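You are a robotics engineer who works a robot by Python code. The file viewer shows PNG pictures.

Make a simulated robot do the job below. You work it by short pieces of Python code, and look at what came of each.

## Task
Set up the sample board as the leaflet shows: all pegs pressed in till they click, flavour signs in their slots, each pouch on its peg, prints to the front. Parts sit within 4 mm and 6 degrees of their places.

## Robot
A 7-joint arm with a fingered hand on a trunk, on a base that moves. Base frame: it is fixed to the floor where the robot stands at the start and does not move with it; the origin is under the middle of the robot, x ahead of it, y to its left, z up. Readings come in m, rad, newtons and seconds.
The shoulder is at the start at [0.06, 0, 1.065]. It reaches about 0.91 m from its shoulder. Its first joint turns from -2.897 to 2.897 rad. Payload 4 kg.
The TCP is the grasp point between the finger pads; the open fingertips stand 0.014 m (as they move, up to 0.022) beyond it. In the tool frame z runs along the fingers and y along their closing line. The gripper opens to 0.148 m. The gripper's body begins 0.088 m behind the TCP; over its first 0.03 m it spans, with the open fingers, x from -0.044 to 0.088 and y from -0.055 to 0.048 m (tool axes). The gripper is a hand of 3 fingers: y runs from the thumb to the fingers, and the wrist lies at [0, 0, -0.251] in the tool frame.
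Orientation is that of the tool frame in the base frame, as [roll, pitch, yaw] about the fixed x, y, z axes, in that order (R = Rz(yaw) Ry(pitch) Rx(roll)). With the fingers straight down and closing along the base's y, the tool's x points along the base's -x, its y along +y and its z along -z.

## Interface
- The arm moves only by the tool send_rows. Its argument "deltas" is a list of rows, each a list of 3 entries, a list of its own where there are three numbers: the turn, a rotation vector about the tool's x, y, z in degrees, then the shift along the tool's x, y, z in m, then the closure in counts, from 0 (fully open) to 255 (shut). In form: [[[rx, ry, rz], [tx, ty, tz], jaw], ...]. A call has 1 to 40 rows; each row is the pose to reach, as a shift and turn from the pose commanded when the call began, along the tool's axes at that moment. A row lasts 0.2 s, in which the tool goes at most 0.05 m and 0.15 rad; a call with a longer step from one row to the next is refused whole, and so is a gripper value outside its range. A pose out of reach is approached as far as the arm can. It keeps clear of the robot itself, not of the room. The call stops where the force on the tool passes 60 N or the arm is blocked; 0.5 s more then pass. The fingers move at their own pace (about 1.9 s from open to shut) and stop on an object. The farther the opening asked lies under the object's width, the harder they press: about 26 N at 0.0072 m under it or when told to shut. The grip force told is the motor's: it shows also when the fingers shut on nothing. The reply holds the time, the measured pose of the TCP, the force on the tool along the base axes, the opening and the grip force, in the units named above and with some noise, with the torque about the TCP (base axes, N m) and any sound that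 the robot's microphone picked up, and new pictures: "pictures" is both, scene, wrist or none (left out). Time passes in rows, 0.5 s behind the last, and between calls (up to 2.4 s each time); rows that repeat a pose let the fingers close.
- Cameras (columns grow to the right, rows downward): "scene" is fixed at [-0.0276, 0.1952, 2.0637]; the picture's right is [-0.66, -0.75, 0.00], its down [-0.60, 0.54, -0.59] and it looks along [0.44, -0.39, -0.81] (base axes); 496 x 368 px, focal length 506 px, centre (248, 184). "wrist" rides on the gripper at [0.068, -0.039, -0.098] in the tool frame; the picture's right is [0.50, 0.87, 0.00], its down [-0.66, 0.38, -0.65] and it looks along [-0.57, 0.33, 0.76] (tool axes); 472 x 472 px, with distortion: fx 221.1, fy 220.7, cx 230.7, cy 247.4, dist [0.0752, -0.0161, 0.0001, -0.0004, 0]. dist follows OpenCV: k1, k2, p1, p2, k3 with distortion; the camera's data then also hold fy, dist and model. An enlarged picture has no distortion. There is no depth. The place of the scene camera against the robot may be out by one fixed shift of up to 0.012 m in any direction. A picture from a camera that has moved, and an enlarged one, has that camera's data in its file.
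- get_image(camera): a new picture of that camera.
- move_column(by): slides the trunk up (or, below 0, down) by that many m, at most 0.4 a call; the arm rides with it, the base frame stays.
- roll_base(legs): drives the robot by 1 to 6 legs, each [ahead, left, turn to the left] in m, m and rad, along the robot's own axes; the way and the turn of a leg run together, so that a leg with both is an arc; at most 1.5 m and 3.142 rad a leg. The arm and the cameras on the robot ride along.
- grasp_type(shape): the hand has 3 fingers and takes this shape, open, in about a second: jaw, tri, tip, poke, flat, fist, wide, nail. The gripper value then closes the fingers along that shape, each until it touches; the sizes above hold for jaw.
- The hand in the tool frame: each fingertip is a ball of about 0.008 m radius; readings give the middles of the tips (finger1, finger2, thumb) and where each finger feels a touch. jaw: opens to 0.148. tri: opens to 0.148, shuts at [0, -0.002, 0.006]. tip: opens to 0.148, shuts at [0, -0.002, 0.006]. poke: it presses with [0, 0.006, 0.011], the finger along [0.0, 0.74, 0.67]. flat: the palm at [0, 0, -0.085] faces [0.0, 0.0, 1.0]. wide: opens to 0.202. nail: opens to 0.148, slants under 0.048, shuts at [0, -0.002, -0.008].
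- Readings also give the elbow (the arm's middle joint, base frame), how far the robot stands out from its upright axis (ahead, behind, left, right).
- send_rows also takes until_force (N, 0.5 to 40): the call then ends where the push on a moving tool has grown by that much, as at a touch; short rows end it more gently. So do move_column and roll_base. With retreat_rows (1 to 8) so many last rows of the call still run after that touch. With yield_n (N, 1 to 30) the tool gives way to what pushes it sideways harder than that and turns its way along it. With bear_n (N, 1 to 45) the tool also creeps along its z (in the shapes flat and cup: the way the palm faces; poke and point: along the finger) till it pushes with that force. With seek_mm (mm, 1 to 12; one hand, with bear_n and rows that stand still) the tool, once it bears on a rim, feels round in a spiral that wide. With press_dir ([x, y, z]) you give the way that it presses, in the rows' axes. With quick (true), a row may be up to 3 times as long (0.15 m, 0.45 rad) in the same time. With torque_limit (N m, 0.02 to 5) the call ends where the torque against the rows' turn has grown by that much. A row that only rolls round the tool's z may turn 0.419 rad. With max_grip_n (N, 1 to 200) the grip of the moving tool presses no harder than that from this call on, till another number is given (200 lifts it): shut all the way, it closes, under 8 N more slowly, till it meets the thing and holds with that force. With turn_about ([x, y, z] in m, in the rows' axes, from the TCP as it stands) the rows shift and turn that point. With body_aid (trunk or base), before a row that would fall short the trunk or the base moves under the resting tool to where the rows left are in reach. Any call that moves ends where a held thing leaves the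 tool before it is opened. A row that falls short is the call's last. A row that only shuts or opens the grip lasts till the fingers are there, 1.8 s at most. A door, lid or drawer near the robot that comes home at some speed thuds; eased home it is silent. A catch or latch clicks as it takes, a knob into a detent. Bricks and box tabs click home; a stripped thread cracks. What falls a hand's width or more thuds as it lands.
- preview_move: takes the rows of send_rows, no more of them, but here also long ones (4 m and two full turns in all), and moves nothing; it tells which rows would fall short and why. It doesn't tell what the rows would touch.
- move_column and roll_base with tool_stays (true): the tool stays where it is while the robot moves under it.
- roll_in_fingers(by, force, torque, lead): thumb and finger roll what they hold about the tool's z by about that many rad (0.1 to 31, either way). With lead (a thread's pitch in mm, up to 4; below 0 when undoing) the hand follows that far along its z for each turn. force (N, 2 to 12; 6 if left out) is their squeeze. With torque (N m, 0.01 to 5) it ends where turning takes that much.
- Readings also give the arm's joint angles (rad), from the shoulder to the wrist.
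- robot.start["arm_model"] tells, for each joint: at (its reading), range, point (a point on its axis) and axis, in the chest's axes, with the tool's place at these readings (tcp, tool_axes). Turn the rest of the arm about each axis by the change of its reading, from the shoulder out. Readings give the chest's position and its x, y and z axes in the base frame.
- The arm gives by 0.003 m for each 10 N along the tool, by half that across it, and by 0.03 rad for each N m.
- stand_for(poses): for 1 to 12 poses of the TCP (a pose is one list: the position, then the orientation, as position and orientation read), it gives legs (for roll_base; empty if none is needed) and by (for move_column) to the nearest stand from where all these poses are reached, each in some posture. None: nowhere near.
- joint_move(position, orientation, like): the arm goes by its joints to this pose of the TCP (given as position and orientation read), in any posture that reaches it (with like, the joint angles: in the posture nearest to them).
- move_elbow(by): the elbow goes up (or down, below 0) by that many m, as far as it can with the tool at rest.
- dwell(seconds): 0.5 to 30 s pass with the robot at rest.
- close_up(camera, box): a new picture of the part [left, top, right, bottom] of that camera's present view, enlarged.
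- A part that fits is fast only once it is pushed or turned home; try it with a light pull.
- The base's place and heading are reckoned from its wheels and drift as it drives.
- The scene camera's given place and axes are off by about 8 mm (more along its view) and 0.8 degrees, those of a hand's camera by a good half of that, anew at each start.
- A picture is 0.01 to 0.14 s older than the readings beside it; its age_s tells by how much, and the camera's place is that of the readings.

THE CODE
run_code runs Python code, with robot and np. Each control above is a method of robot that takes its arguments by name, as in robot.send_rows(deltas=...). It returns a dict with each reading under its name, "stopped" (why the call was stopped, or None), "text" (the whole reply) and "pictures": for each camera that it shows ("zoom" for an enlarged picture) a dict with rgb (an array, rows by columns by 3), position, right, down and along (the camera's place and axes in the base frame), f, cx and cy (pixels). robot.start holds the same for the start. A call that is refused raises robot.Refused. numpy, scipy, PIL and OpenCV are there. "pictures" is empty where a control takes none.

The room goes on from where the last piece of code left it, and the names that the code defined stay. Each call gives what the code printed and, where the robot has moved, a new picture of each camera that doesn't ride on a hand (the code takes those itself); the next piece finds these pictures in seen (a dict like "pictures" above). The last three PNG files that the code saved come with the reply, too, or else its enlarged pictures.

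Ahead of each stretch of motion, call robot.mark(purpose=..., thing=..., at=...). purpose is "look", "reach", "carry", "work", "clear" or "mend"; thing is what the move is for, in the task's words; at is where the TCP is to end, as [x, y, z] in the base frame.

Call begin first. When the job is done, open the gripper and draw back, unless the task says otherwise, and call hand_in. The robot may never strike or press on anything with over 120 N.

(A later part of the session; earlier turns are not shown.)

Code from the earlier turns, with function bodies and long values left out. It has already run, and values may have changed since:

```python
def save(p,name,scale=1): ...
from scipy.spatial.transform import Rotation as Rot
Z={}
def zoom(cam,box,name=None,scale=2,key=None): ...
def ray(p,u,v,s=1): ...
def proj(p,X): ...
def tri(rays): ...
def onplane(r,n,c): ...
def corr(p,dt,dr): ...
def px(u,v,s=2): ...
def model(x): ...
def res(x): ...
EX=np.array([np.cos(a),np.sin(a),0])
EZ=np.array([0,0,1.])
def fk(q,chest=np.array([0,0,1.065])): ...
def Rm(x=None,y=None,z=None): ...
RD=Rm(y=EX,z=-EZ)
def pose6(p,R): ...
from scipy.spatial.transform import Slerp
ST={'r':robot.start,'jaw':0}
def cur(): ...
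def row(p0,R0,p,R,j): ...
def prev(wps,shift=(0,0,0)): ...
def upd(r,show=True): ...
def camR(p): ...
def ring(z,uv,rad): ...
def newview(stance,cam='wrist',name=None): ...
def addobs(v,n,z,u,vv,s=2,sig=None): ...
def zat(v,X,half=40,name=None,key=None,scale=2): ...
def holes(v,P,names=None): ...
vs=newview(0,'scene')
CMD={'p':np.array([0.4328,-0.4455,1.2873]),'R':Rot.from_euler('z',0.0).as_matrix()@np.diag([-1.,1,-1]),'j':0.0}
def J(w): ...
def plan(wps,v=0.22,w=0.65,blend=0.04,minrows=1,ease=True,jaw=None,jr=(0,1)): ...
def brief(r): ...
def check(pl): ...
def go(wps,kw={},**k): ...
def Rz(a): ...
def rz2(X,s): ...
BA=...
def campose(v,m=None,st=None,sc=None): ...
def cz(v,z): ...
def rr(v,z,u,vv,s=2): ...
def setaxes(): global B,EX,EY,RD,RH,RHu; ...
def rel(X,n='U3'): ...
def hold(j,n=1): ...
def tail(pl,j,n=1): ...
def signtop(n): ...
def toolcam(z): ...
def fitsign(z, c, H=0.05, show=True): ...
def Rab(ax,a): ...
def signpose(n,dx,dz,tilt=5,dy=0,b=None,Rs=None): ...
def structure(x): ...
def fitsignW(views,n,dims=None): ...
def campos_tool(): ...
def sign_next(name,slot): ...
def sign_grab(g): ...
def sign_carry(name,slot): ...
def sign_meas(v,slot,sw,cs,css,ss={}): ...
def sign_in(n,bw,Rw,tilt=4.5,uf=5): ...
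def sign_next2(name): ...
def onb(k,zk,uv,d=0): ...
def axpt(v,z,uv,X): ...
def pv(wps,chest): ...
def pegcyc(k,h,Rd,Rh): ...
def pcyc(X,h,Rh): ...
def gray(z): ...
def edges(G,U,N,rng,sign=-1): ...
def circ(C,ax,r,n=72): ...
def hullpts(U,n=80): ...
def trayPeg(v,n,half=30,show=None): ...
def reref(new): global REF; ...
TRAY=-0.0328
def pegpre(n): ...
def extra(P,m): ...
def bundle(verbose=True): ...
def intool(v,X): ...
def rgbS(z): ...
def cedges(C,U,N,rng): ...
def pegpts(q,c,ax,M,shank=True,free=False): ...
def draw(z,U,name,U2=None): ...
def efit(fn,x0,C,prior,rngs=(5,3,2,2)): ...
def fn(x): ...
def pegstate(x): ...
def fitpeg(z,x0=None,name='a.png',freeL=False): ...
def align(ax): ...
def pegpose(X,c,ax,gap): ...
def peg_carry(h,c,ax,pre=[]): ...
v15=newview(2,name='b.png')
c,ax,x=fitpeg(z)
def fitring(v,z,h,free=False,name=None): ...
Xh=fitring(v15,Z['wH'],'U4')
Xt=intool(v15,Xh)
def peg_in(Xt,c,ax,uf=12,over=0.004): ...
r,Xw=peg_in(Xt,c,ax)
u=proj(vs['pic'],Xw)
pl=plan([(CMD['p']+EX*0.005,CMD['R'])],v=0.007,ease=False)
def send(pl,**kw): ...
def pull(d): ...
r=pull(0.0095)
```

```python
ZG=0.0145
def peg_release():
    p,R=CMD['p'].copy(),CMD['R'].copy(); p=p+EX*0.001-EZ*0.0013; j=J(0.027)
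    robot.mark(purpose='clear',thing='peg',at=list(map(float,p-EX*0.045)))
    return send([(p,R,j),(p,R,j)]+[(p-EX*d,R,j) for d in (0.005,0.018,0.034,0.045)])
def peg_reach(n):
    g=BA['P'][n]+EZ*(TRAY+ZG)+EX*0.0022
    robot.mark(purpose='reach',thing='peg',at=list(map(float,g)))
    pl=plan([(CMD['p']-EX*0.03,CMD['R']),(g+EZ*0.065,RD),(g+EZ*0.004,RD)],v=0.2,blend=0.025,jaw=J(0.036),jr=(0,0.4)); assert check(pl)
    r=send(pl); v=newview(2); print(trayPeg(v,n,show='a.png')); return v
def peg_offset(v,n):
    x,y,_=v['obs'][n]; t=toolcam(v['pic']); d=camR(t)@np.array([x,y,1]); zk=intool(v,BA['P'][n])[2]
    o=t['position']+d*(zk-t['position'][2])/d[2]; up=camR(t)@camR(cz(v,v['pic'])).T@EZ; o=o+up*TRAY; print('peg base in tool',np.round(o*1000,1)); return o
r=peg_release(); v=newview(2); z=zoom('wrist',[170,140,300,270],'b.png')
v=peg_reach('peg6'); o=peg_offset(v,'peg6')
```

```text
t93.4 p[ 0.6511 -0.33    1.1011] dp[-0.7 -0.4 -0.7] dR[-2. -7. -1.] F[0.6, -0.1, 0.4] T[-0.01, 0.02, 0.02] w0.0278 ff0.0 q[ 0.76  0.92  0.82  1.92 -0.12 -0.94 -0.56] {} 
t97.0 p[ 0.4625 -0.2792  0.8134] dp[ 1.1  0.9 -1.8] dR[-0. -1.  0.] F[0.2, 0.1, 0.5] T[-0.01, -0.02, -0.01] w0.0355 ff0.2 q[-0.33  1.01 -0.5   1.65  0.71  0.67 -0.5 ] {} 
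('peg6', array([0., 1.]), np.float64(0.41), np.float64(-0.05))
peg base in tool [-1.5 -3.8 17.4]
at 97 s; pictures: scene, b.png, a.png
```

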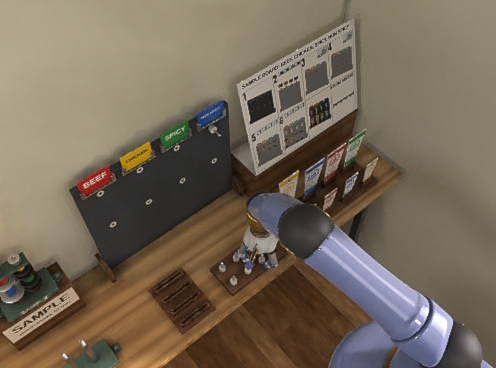

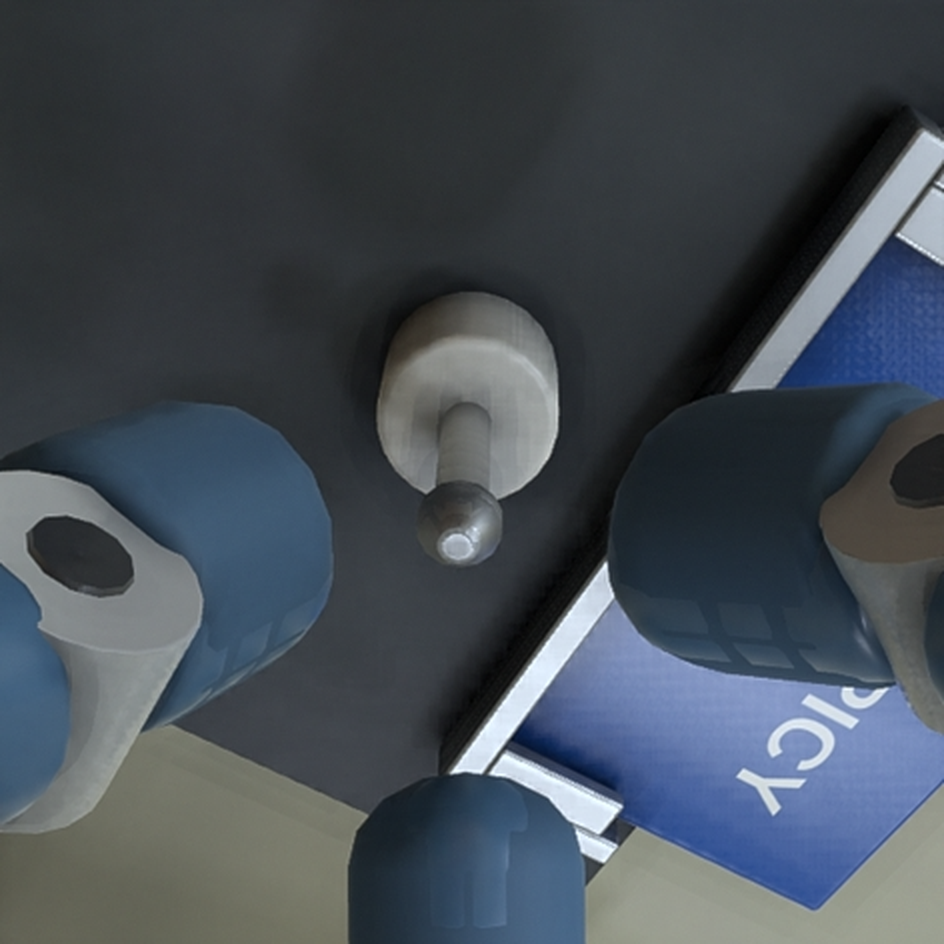

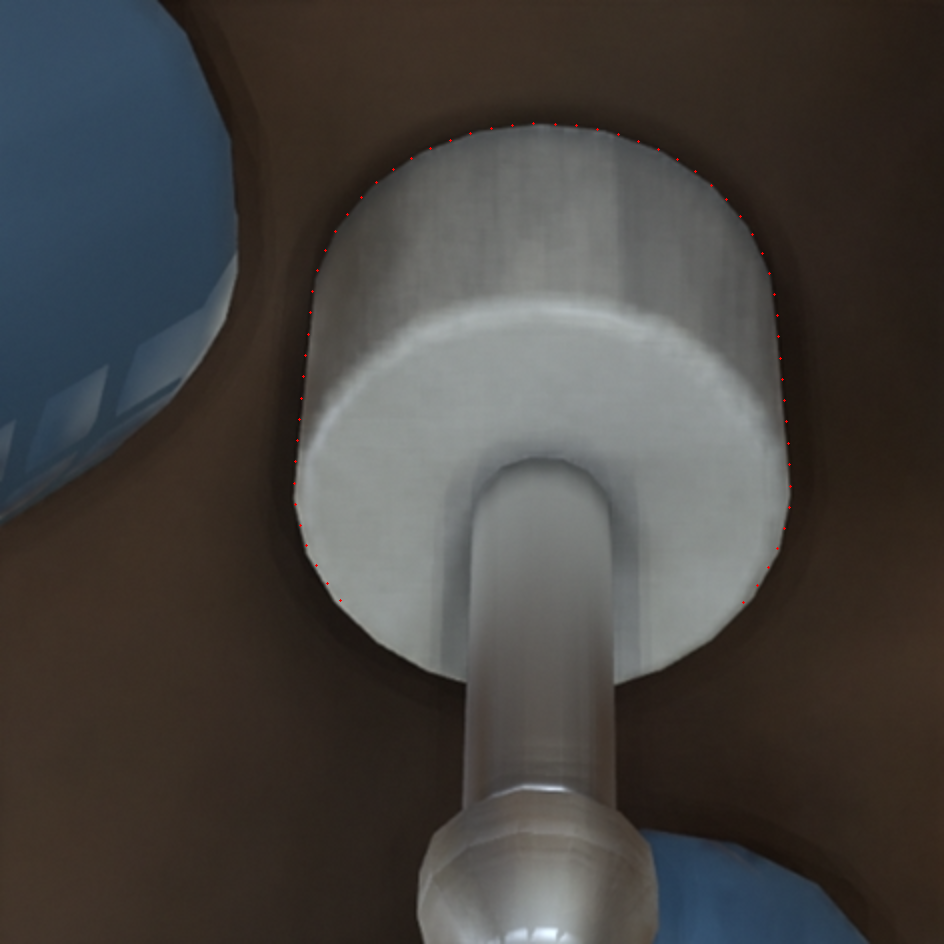

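```python
def peg_grab(o):
    g=CMD['p']+CMD['R']@(o-np.array([0,-0.0018,ZG]))
    r=send([(g,RD,J(0.036)),(g,RD,J(0.03)),(g,RD,255),(g,RD,255)],max_grip_n=11); print(r['fingertips'])
    return fitpeg(zoom('wrist',[170,160,300,290],key='wH'))
c,ax,x=peg_grab(o)
```

```text
t99.1 p[ 0.461  -0.2812  0.8113] dp[ 0.9  0.1 -0.5] dR[-2. -4.  0.] F[0.1, 0.7, -0.2] T[-0.02, -0.01, 0.0] w0.0141 ff7.6 q[-0.33  1.01 -0.49  1.66  0.71  0.65 -0.51] {'mean force': [-0.4, -0.15, 0.19], 'touch': [[0.0074, 0.0038, 0.0052], [-0.0068, 0.0044, 0.0065], [0.0009, -0.0101, 0.006]]} 
[[0.0119, 0.0067, 0.0054], [-0.011, 0.007, 0.006], [0.0, -0.0164, 0.0067]]
peg in hand: collar back [ 0.2 -1.  14. ] tilt deg [ 5.7 -3.1] res 0.82 []
at 99 s; pictures: scene, a.png
```

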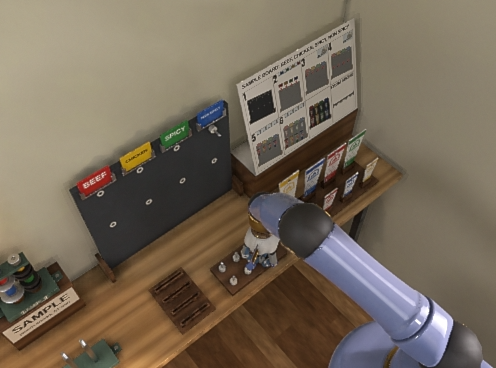

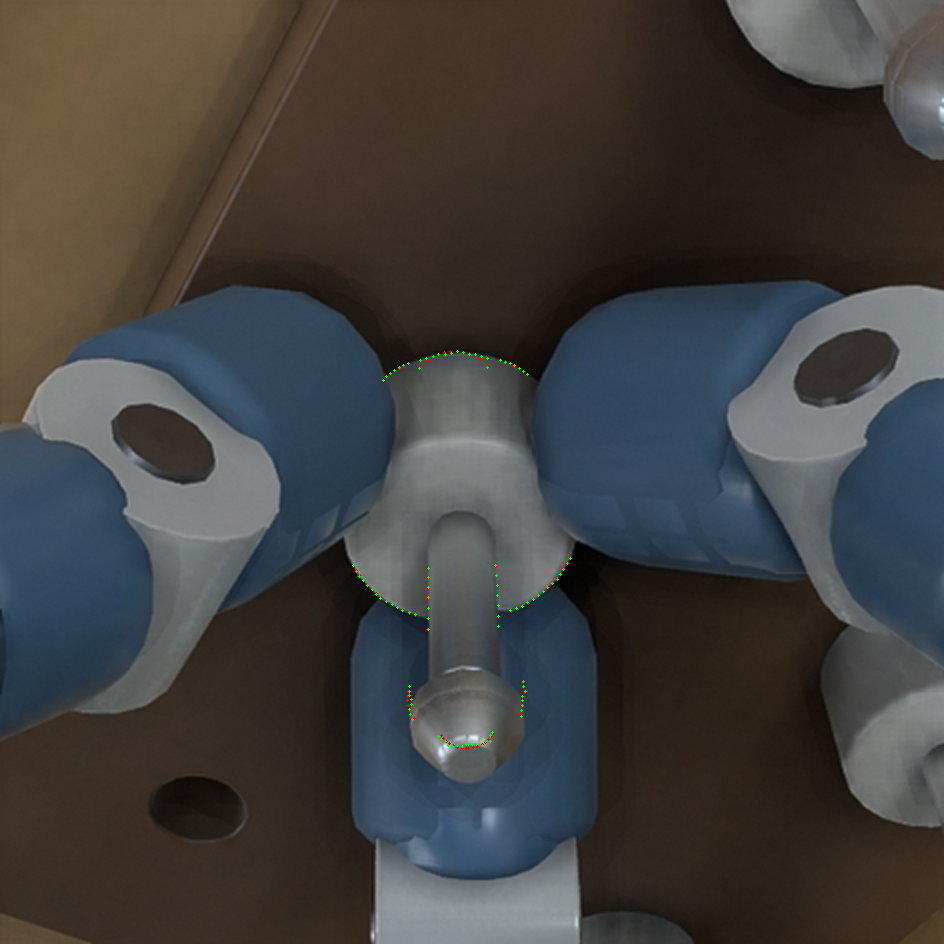

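```python
def peg_lift_carry(h):
    c=np.array([0,-0.0012,0.0143]); ax=np.array([0,0,-1.]); g=CMD['p'].copy()
    p1,R1=pegpose(BA['P'][h],c,ax,0.033)
    robot.mark(purpose='carry',thing='peg',at=list(map(float,pegpose(BA['P'][h],c,ax,0)[0])))
    pl=[(g+EZ*d,RD,255) for d in (0.002,0.008,0.018,0.032)]; sv=dict(CMD); CMD['p']=pl[-1][0]
    pl+=plan([(g+EZ*0.065,RD),(p1-EX*0.03,R1),(p1,R1)],v=0.2,blend=0.02); CMD.update(sv)
    assert check(pl); r=send(pl); print(r['fingertips'])
    v=newview(2); z=zoom('wrist',[170,160,300,290],key='wH'); c,ax,x=fitpeg(z); Xh=fitring(v,z,h); Xt=intool(v,Xh); print('hole in tool',Xt)
    return v,Xt,c,ax
v,Xt,c,ax=peg_lift_carry('U3')
```

```text
t103.6 p[ 0.6672 -0.2194  1.1037] dp[-1.9  2.1  1.5] dR[-1. -3. -3.] F[-0.5, -0.2, 0.0] T[-0.01, -0.03, 0.01] w0.0145 ff7.6 q[ 0.32  0.87  0.57  1.85  0.12 -1.12 -0.48] {'touch': [[0.0082, 0.0038, 0.0049], [-0.0061, 0.0038, 0.0042], [0.0013, -0.0099, 0.0051]]} 
[[0.0122, 0.0088, 0.0052], [-0.0104, 0.0072, 0.0051], [-0.0004, -0.0145, 0.0057]]
peg in hand: collar back [ 0.8 -1.  15.1] tilt deg [-0.5 -0.2] res 0.56 []
ring U3 [ 0.88 -2.3  -1.33  8.5   4.52] res 0.29
hole in tool [-0.0017 -0.0032  0.0475]
at 104 s; pictures: scene, a.png
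```

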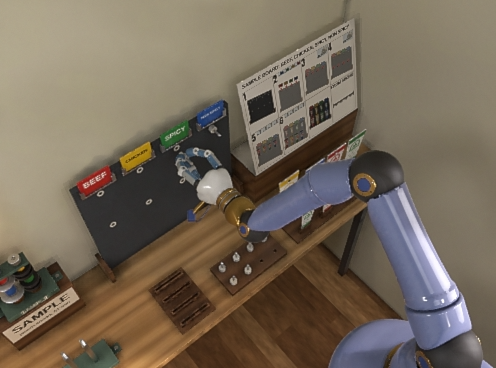

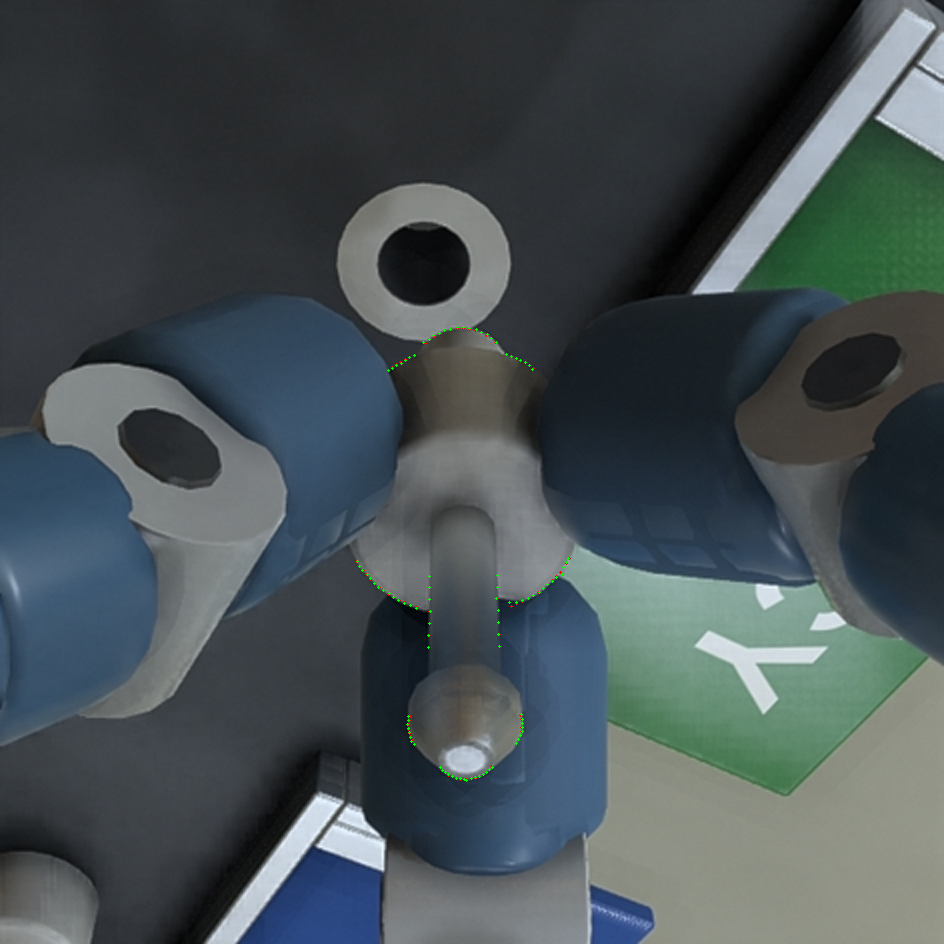

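```python
def peg_meas(h):
    v=newview(2); z=zoom('wrist',[170,160,300,290],key='wH'); c,ax,x=fitpeg(z); Xh=fitring(v,z,h); Xt=intool(v,Xh); print('hole in tool',Xt,campos_tool()[0],CMD['p']); return v,Xt,c,ax
v,Xt,c,ax=peg_meas('U3')
```

```text
peg in hand: collar back [ 0.8 -0.9 15.1] tilt deg [-0.5 -0.2] res 0.65 []
ring U3 [ 0.89 -2.3  -1.33  8.5   4.53] res 0.29
hole in tool [-0.0017 -0.0032  0.0475] [ 0.6698 -0.222   1.1028] [ 0.669  -0.2214  1.1025]
at 104 s; pictures: a.png
```

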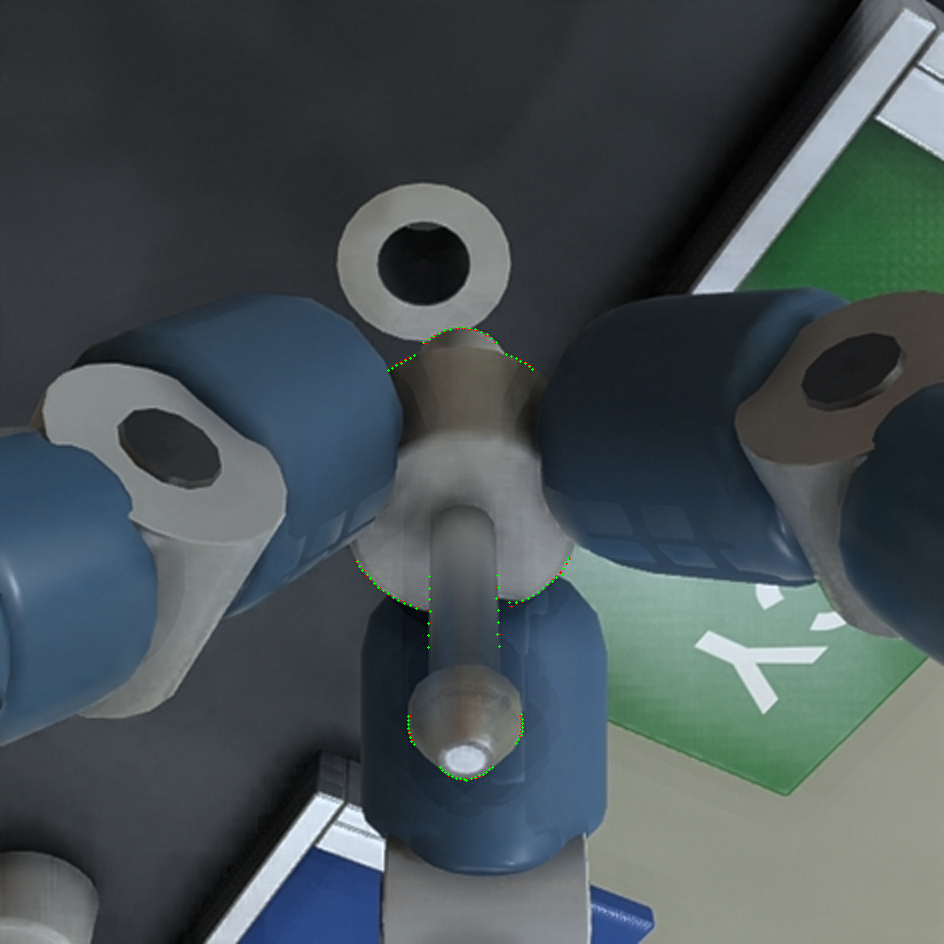

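```python
def peg_enter(Xt,c,ax):
    Xw=CMD['p']+CMD['R']@Xt
    w=[pegpose(Xw,c,ax,g) for g in (0.017,0.002)]
    robot.mark(purpose='work',thing='peg',at=list(map(float,pegpose(Xw,c,ax,0)[0])))
    pl=plan(w,v=0.022,blend=0.002,ease=False); assert check(pl)
    r=send(pl,until_force=5,max_grip_n=13); gap=(Xw-CMD['p']-CMD['R']@c)@EX; print(r['fingertips'],'gap cmd',round(gap*1000,1)); return r,Xw,gap
r,Xw,gap=peg_enter(Xt,c,ax)
z=zoom('wrist',[170,160,300,290],'a.png',key='wH')
```

```text
t105.8 p[ 0.696  -0.225   1.1004] dp[-3.4 -0.3  0.1] dR[-2. -5. -0.] F[-1.5, 0.2, 1.0] T[-0.03, 0.01, 0.02] w0.0143 ff12.9 q[ 0.29  0.92  0.55  1.74  0.12 -1.06 -0.49] {'touch': [[0.0072, 0.0037, 0.0052], [-0.0063, 0.0032, 0.0046], [0.0008, -0.0102, 0.006]]} STOP: stopped in row 7: the force on the tool changed by as much as was asked; the commanded pose now lies on the row's line, as far along as the tool got
[[0.0122, 0.0088, 0.0052], [-0.0104, 0.0072, 0.0051], [-0.0004, -0.0145, 0.0057]] gap cmd 4.8
at 106 s; pictures: scene, a.png
```

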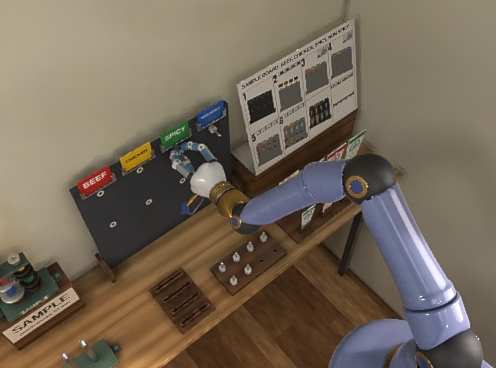

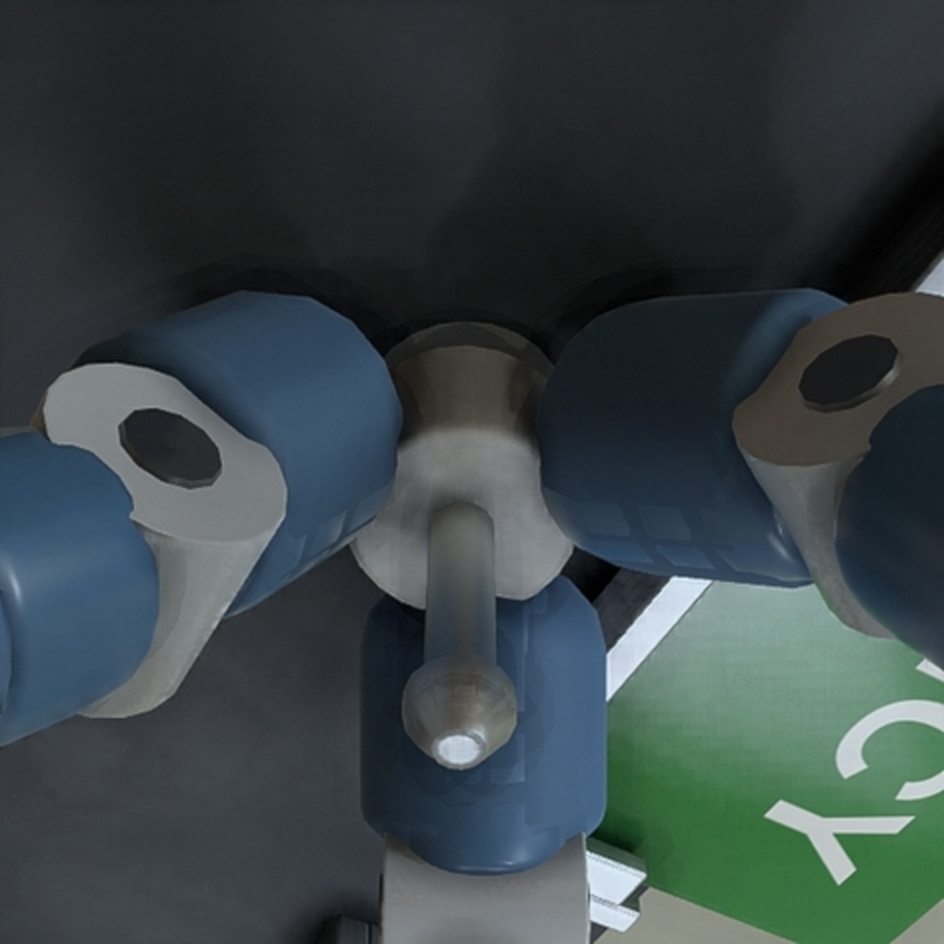

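```python
def peg_press(gap):
    pl=plan([(CMD['p']+EX*(gap+0.0088),CMD['R'])],v=0.013,ease=False); r=send(pl,until_force=24); print(r['fingertips'])
    return r
r=peg_press(gap); heard=r.get('heard')
z=zoom('wrist',[170,160,300,290],'b.png')
if heard and 'snap' in str(heard):
    r=pull(-r['ft_force'][0]*0.00052+0.0025); z=zoom('wrist',[170,160,300,290],'a.png')
```

```text
t107.5 p[ 0.7024 -0.2246  1.101 ] dp[-7.7  0.5  0.7] dR[-2.  0. -0.] F[-17.1, 0.5, -1.8] T[0.02, 0.13, 0.0] w0.0154 ff13.1 q[ 0.28  0.93  0.55  1.7   0.12 -1.03 -0.5 ] {'touch': [[0.0071, 0.0028, 0.0045], [-0.0064, 0.0042, 0.0054], [0.0005, -0.0119, 0.0093]], 'heard': 'snap'} 
[[0.0122, 0.0088, 0.0052], [-0.0104, 0.0072, 0.0051], [-0.0003, -0.0151, 0.005]]
t108.6 p[ 0.7005 -0.2248  1.1008] dp[ 1.7 -0.1  0.5] dR[-2. -6.  1.] F[5.3, 0.4, 1.5] T[-0.01, -0.03, 0.02] w0.0137 ff12.6 q[ 0.29  0.92  0.55  1.72  0.12 -1.04 -0.49] {'touch': [[0.0086, 0.0036, 0.0046], [-0.0061, 0.0037, 0.0051], [0.0003, -0.0101, 0.0063]]}
at 109 s; pictures: scene, b.png, a.png
```

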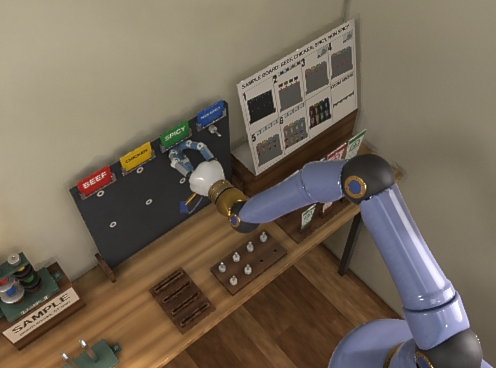

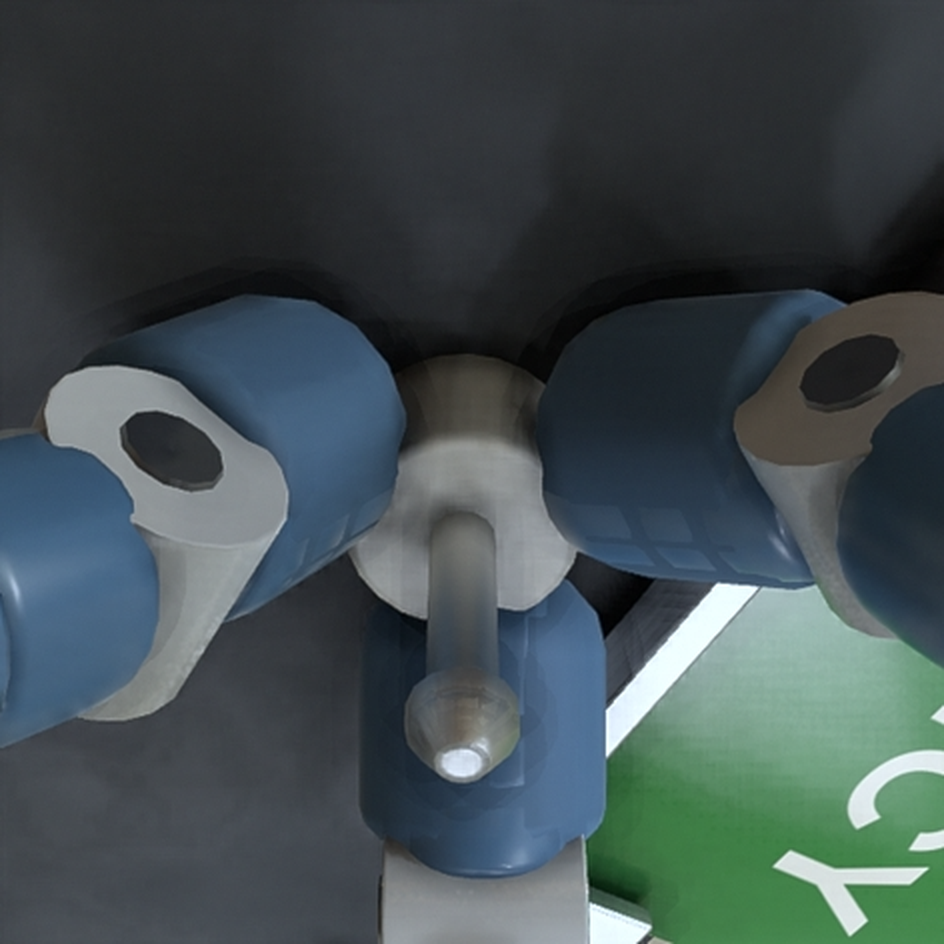

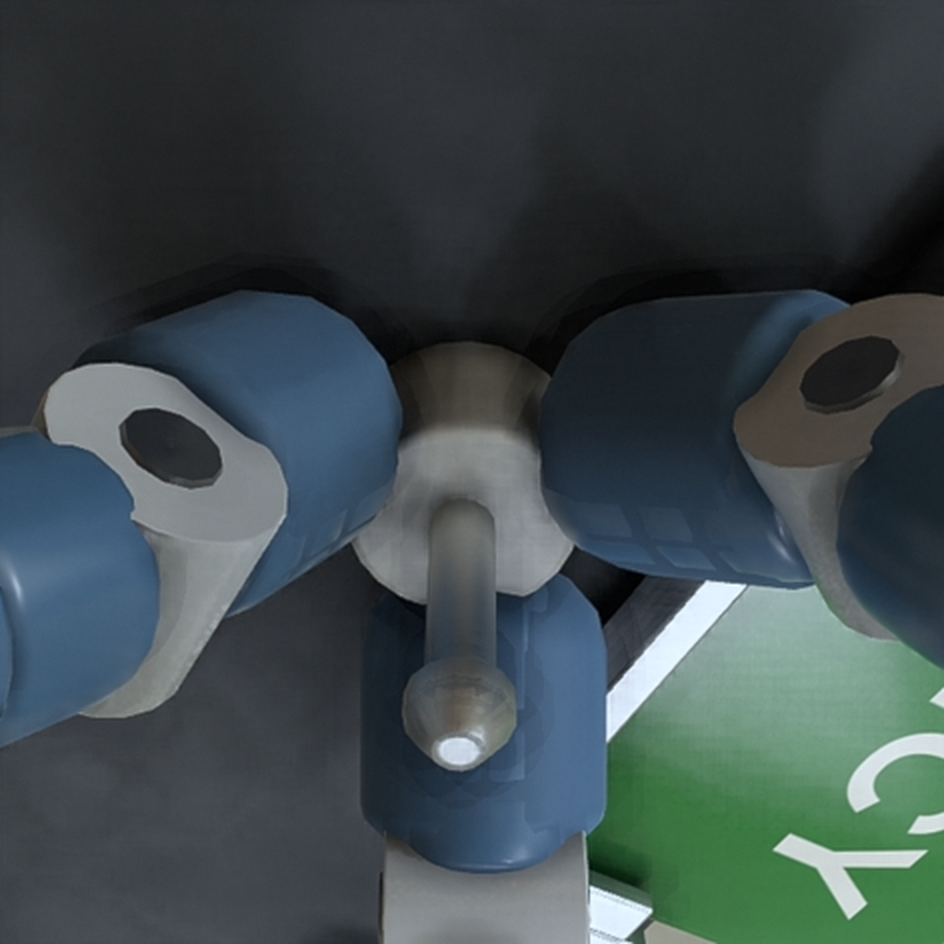

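```python
def peg_release():
    p,R=CMD['p'].copy(),CMD['R'].copy(); p=p+EX*0.001+EZ*(c[1]+0.001); j=J(0.027)
    robot.mark(purpose='clear',thing='peg',at=list(map(float,p-EX*0.045)))
    return send([(p,R,j),(p,R,j)]+[(p-EX*d,R,j) for d in (0.005,0.018,0.034,0.045)])
def peg_grab(o):
    g=CMD['p']+CMD['R']@(o-np.array([0,-0.0016,ZG]))
    r=send([(g,RD,J(0.036)),(g,RD,J(0.03)),(g,RD,255),(g,RD,255)],max_grip_n=12); print(r['fingertips']); zoom('wrist',[170,160,300,290],'b.png'); return r
def peg_next(n,h):
    peg_release(); v=peg_reach(n); o=peg_offset(v,n); assert np.linalg.norm(o-np.array([0,-0.002,0.018]))<0.005
    r=peg_grab(o); assert r.get('touch') and all(t is not None for t in r['touch']),'touch'
    return peg_lift_carry(h)
v,Xt,c,ax=peg_next('peg5','U2')
```

```text
t110.2 p[ 0.6543 -0.2239  1.1005] dp[-0.5 -0.8  0.1] dR[ 1. -4. -0.] F[0.1, -0.7, -0.9] T[0.01, 0.0, 0.0] w0.0267 ff0.1 q[ 0.31  0.84  0.56  1.91  0.13 -1.16 -0.46] {} 
t114.1 p[ 0.4633 -0.23    0.8153] dp[0.1 0.1 0.1] dR[-2. -1.  0.] F[0.7, 0.5, 0.5] T[-0.04, 0.02, -0.03] w0.0356 ff0.2 q[ 0.35  1.06  0.61  1.64  2.29 -0.73 -2.42] {} 
('peg5', array([0.9, 0.6]), np.float64(0.36), np.float64(-0.0))
peg base in tool [-0.7 -3.  18.5]
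t115.7 p[ 0.4623 -0.231   0.8113] dp[-0.1 -0.4  0.1] dR[-2. -3.  0.] F[0.3, 0.0, 0.1] T[-0.01, 0.03, 0.01] w0.0248 ff12.1 q[ 0.35  1.06  0.61  1.65  2.28 -0.72 -2.41] {'mean force': [0.32, 0.19, 0.27], 'touch': [[0.0057, 0.0036, 0.0025], [-0.0069, 0.0025, 0.0032], [-0.0006, -0.01, 0.0048]]} STOP: stopped in row 3: the held thing left the tool; the commanded pose is now the measured one
[[0.0121, 0.0064, 0.0035], [-0.012, 0.0064, 0.0028], [-0.0004, -0.0166, 0.0041]]
t120.2 p[ 0.6725 -0.112   1.102 ] dp[-0.5  1.4 -0.2] dR[ 2.  1. -1.] F[0.5, 0.1, -1.0] T[0.0, 0.0, -0.01] w0.0228 ff12.5 q[-0.09  0.87  0.35  1.72  0.39 -1.12 -0.46] {'touch': [[0.0066, 0.0028, 0.0028], [-0.008, 0.0028, 0.004], [-0.0003, -0.011, 0.0042]]} 
[[0.0095, 0.0062, 0.0035], [-0.0116, 0.0077, 0.0034], [-0.0004, -0.0166, 0.0041]]
peg in hand: collar back [-1.3 -2.1 14.9] tilt deg [-0.6 -1.1] res 0.44 []
ring U2 [-0.42 -1.41 -1.71  8.5   4.51] res 0.29
hole in tool [-0.0025 -0.0018  0.0475]
at 120 s; pictures: scene, b.png, a.png
```

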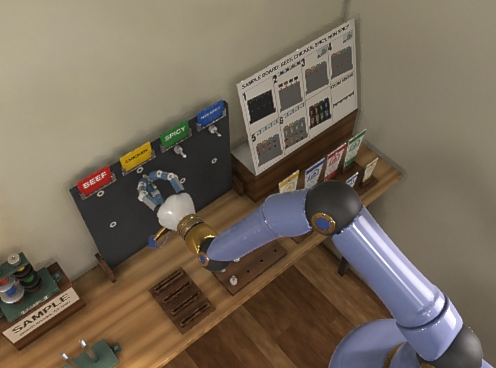

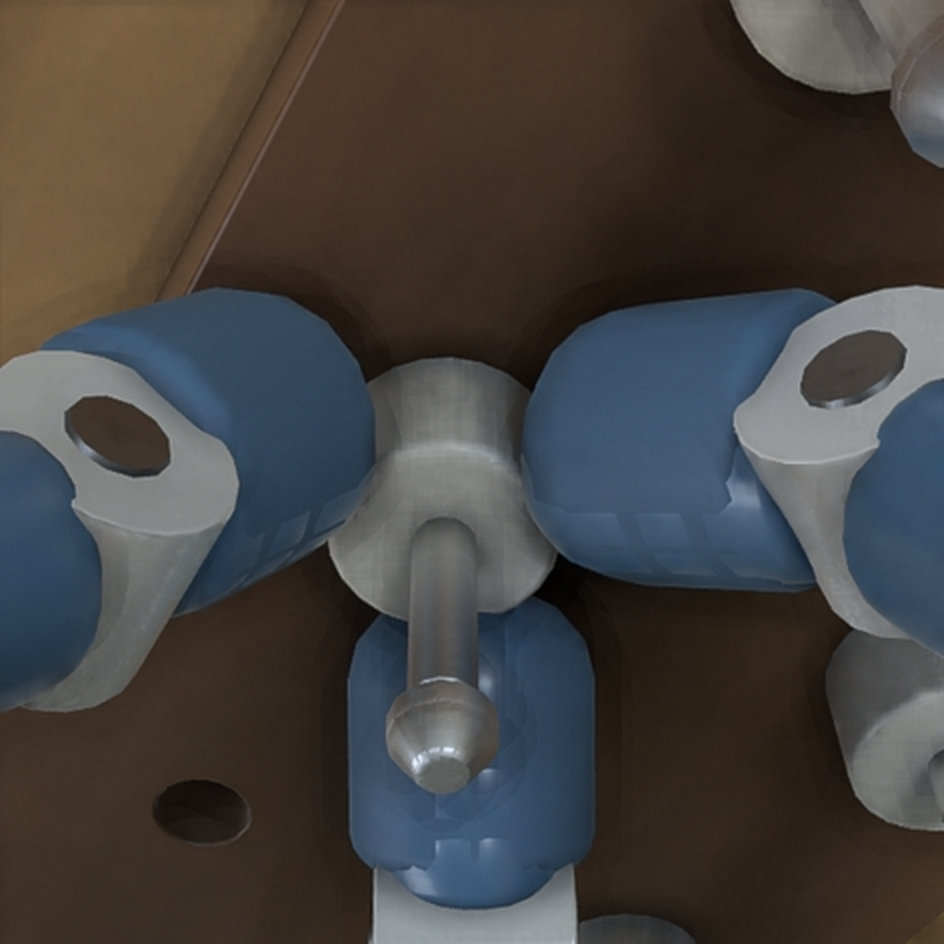

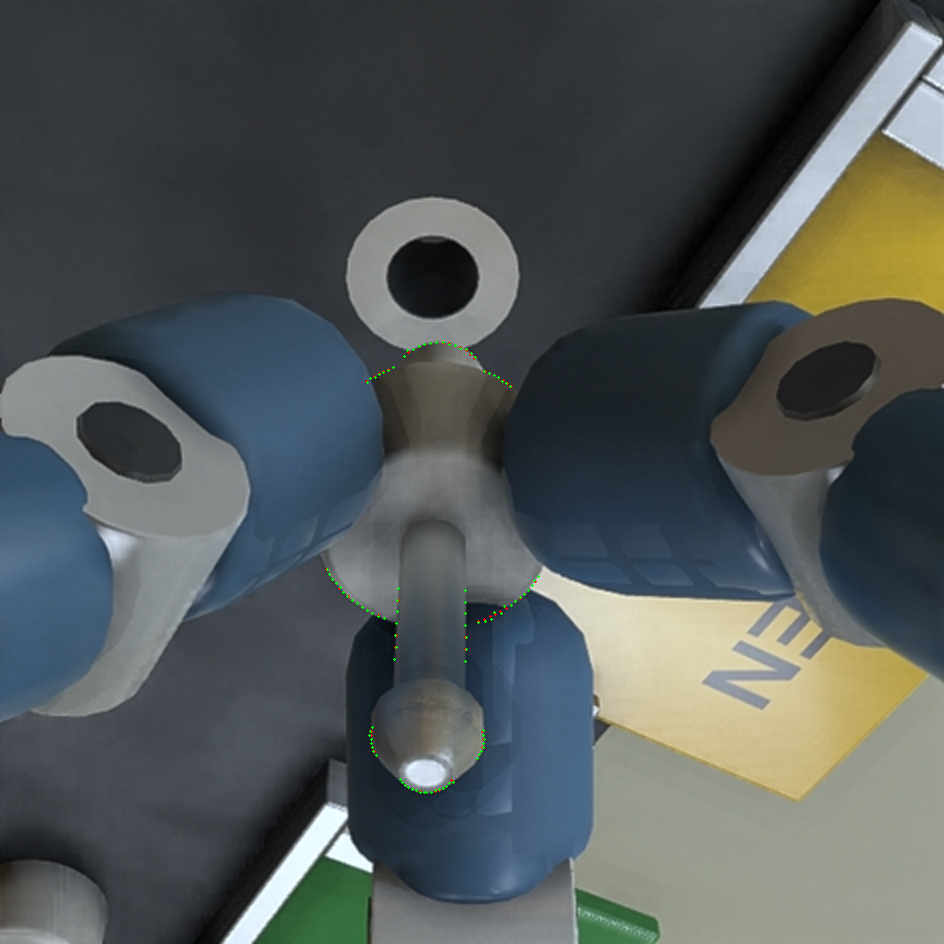

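```python
def peg_install(Xt,c,ax):
    r,Xw,gap=peg_enter(Xt,c,ax)
    if gap>0.0085: zoom('wrist',[170,160,300,290],'a.png'); print('ON RIM?'); return False
    r=peg_press(gap); zoom('wrist',[170,160,300,290],'b.png')
    if 'snap' not in str(r.get('heard')): print('NO SNAP'); return False
    r=pull(-r['ft_force'][0]*0.00052+0.002); zoom('wrist',[170,160,300,290],'a.png'); return r['ft_force'][0]>2
print(peg_install(Xt,c,ax))
```

```text
t122.7 p[ 0.7001 -0.1144  1.1022] dp[-3.2  0.7 -0.1] dR[-3. -3.  2.] F[-3.1, 0.6, 0.6] T[0.01, 0.02, -0.05] w0.0230 ff12.8 q[-0.09  0.91  0.34  1.61  0.41 -1.03 -0.5 ] {'touch': [[0.0052, 0.0031, 0.003], [-0.0076, 0.0028, 0.0041], [0.0006, -0.0111, 0.0038]]} STOP: stopped in row 7: the force on the tool changed by as much as was asked; the commanded pose now lies on the row's line, as far along as the tool got
[[0.0098, 0.0048, 0.0029], [-0.0121, 0.0061, 0.0043], [-0.0004, -0.0166, 0.0041]] gap cmd 3.8
t124.0 p[ 0.7087 -0.1165  1.102 ] dp[-5.4 -1.  -0.3] dR[-3. -1.  2.] F[-14.6, -1.0, -0.2] T[-0.01, 0.06, -0.02] w0.0235 ff12.6 q[-0.09  0.92  0.33  1.57  0.41 -1.   -0.51] {'touch': [[0.0055, 0.002, 0.0026], [-0.0084, 0.0032, 0.0029], [-0.0005, -0.0125, 0.0038]], 'heard': 'snap'} 
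[[0.0098, 0.0048, 0.0029], [-0.0114, 0.0055, 0.0035], [-0.0004, -0.0166, 0.0041]]
t124.8 p[ 0.7049 -0.1149  1.103 ] dp[0.4 0.2 0.7] dR[-3. -3.  2.] F[2.8, 0.8, 2.2] T[0.01, -0.04, 0.02] w0.0230 ff12.7 q[-0.09  0.91  0.33  1.59  0.4  -1.02 -0.5 ] {'touch': [[0.0058, 0.002, 0.0045], [-0.0068, 0.0031, 0.0041], [0.0002, -0.012, 0.0042]]} 
True
at 125 s; pictures: scene, b.png, a.png
```

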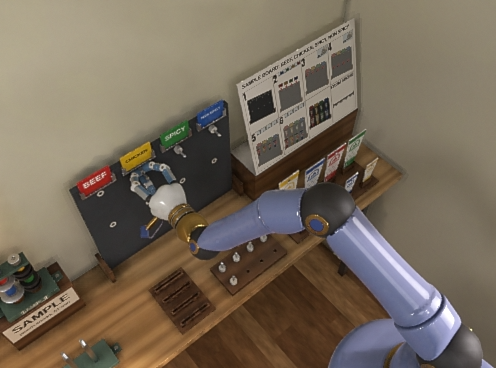

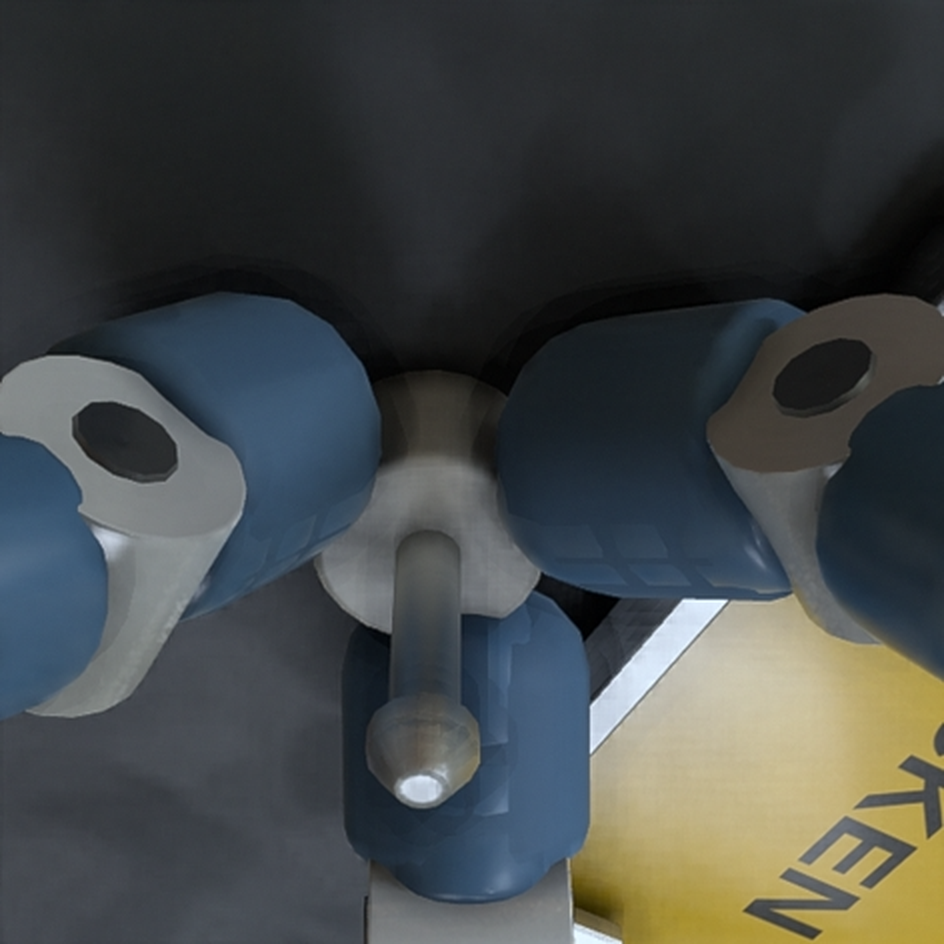

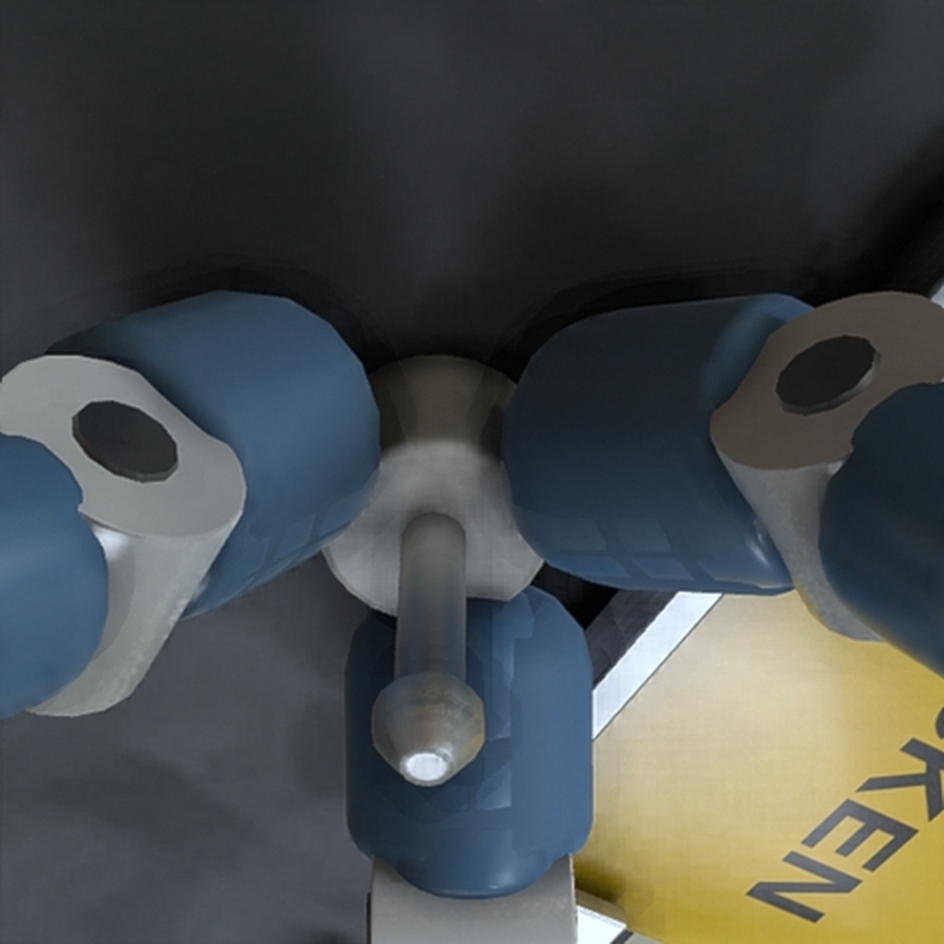

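```python
P=bundle(); setaxes()
def peg_grab(o):
    g=CMD['p']+CMD['R']@(o-np.array([0,-0.0014,ZG]))
    r=send([(g,RD,J(0.036)),(g,RD,J(0.028)),(g,RD,255),(g,RD,255)],max_grip_n=7.5); print(r['fingertips']); zoom('wrist',[170,160,300,290],'b.png'); return r
v,Xt,c,ax=peg_next('peg4','U1')
```

```text
cost 73.2 n 484
s [ 0.7249 -0.0082  1.0996 -0.0383  0.108   0.1348  0.5133 -0.1824  0.8285 -0.038   0.05  ] 
 sd [0.0007 0.0007 0.0005 0.0016 0.0001 0.0002 0.0004 0.0005 0.0005 0.0017 0.0001]
m [-2.3388  0.0728  4.157   4.3945 -0.1784  8.538 ] sd [0.2274 0.5391 0.4036 0.4958 0.8398 0.9327]
e [[ 0.1  0.4  0.3 -0.1 -0.1  0.2]
 [-0.6 -0.2 -0.  -0.   0.1 -0.1]
 [ 0.1  0.3  0.3 -0.1 -0.1  0.1]]
[] [-0.3904 -0.56    0.4994 -1.2765]
t126.3 p[ 0.6586 -0.1128  1.1016] dp[-2.   0.6  0.4] dR[-3. -3.  2.] F[0.4, 0.3, 0.3] T[-0.01, 0.01, -0.02] w0.0260 ff0.0 q[-0.1   0.83  0.34  1.78  0.42 -1.13 -0.46] {} 
t130.2 p[ 0.4664 -0.1826  0.8144] dp[ 0.9 -2.   0.2] dR[-3. -3.  2.] F[-0.1, 0.0, -0.3] T[-0.01, -0.02, -0.05] w0.0357 ff0.0 q[ 0.24  1.06  0.59  1.61  2.32 -0.74 -2.35] {} 
('peg4', array([0.5, 0. ]), np.float64(0.4), np.float64(-0.01))
peg base in tool [ 1.1 -2.6 18.8]
t131.5 p[ 0.4607 -0.1809  0.8087] dp[-4.1 -0.9 -1.3] dR[-5. -3.  2.] F[-3.0, -0.9, -0.8] T[-0.04, 0.02, -0.02] w0.0309 ff7.8 q[ 0.23  1.07  0.59  1.62  2.31 -0.72 -2.34] {'mean force': [-3.38, -0.17, 1.14], 'touch': [[0.008, 0.0052, 0.0036], [-0.0073, 0.0037, 0.0031], [-0.0011, -0.024, 0.0142]]} STOP: stopped in row 3: the held thing left the tool; the commanded pose is now the measured one
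[[0.0137, 0.0079, 0.0029], [-0.0128, 0.0085, 0.0024], [0.0005, -0.0218, 0.0044]]
t136.5 p[ 0.6745 -0.006   1.1018] dp[-3.1  0.4  1. ] dR[-2.  0.  6.] F[0.1, 0.3, -0.1] T[0.0, -0.01, -0.04] w0.0212 ff6.7 q[-0.44  0.94  0.14  1.5   0.66 -1.04 -0.51] {'touch': [[0.0083, 0.0057, 0.0043], [-0.0068, 0.0041, 0.0038], [0.0001, -0.0092, 0.0053]]} 
[[0.0127, 0.0079, 0.0045], [-0.0108, 0.0077, 0.004], [-0.0006, -0.015, 0.0052]]
peg in hand: collar back [ 0.1  0.8 16.8] tilt deg [ 1.3 -4.3] res 0.98 []
ring U1 [ 1.64 -0.26  2.1   8.49  4.52] res 0.28
hole in tool [-0.0013 -0.001   0.0508]
at 136 s; pictures: scene, b.png, a.png
```

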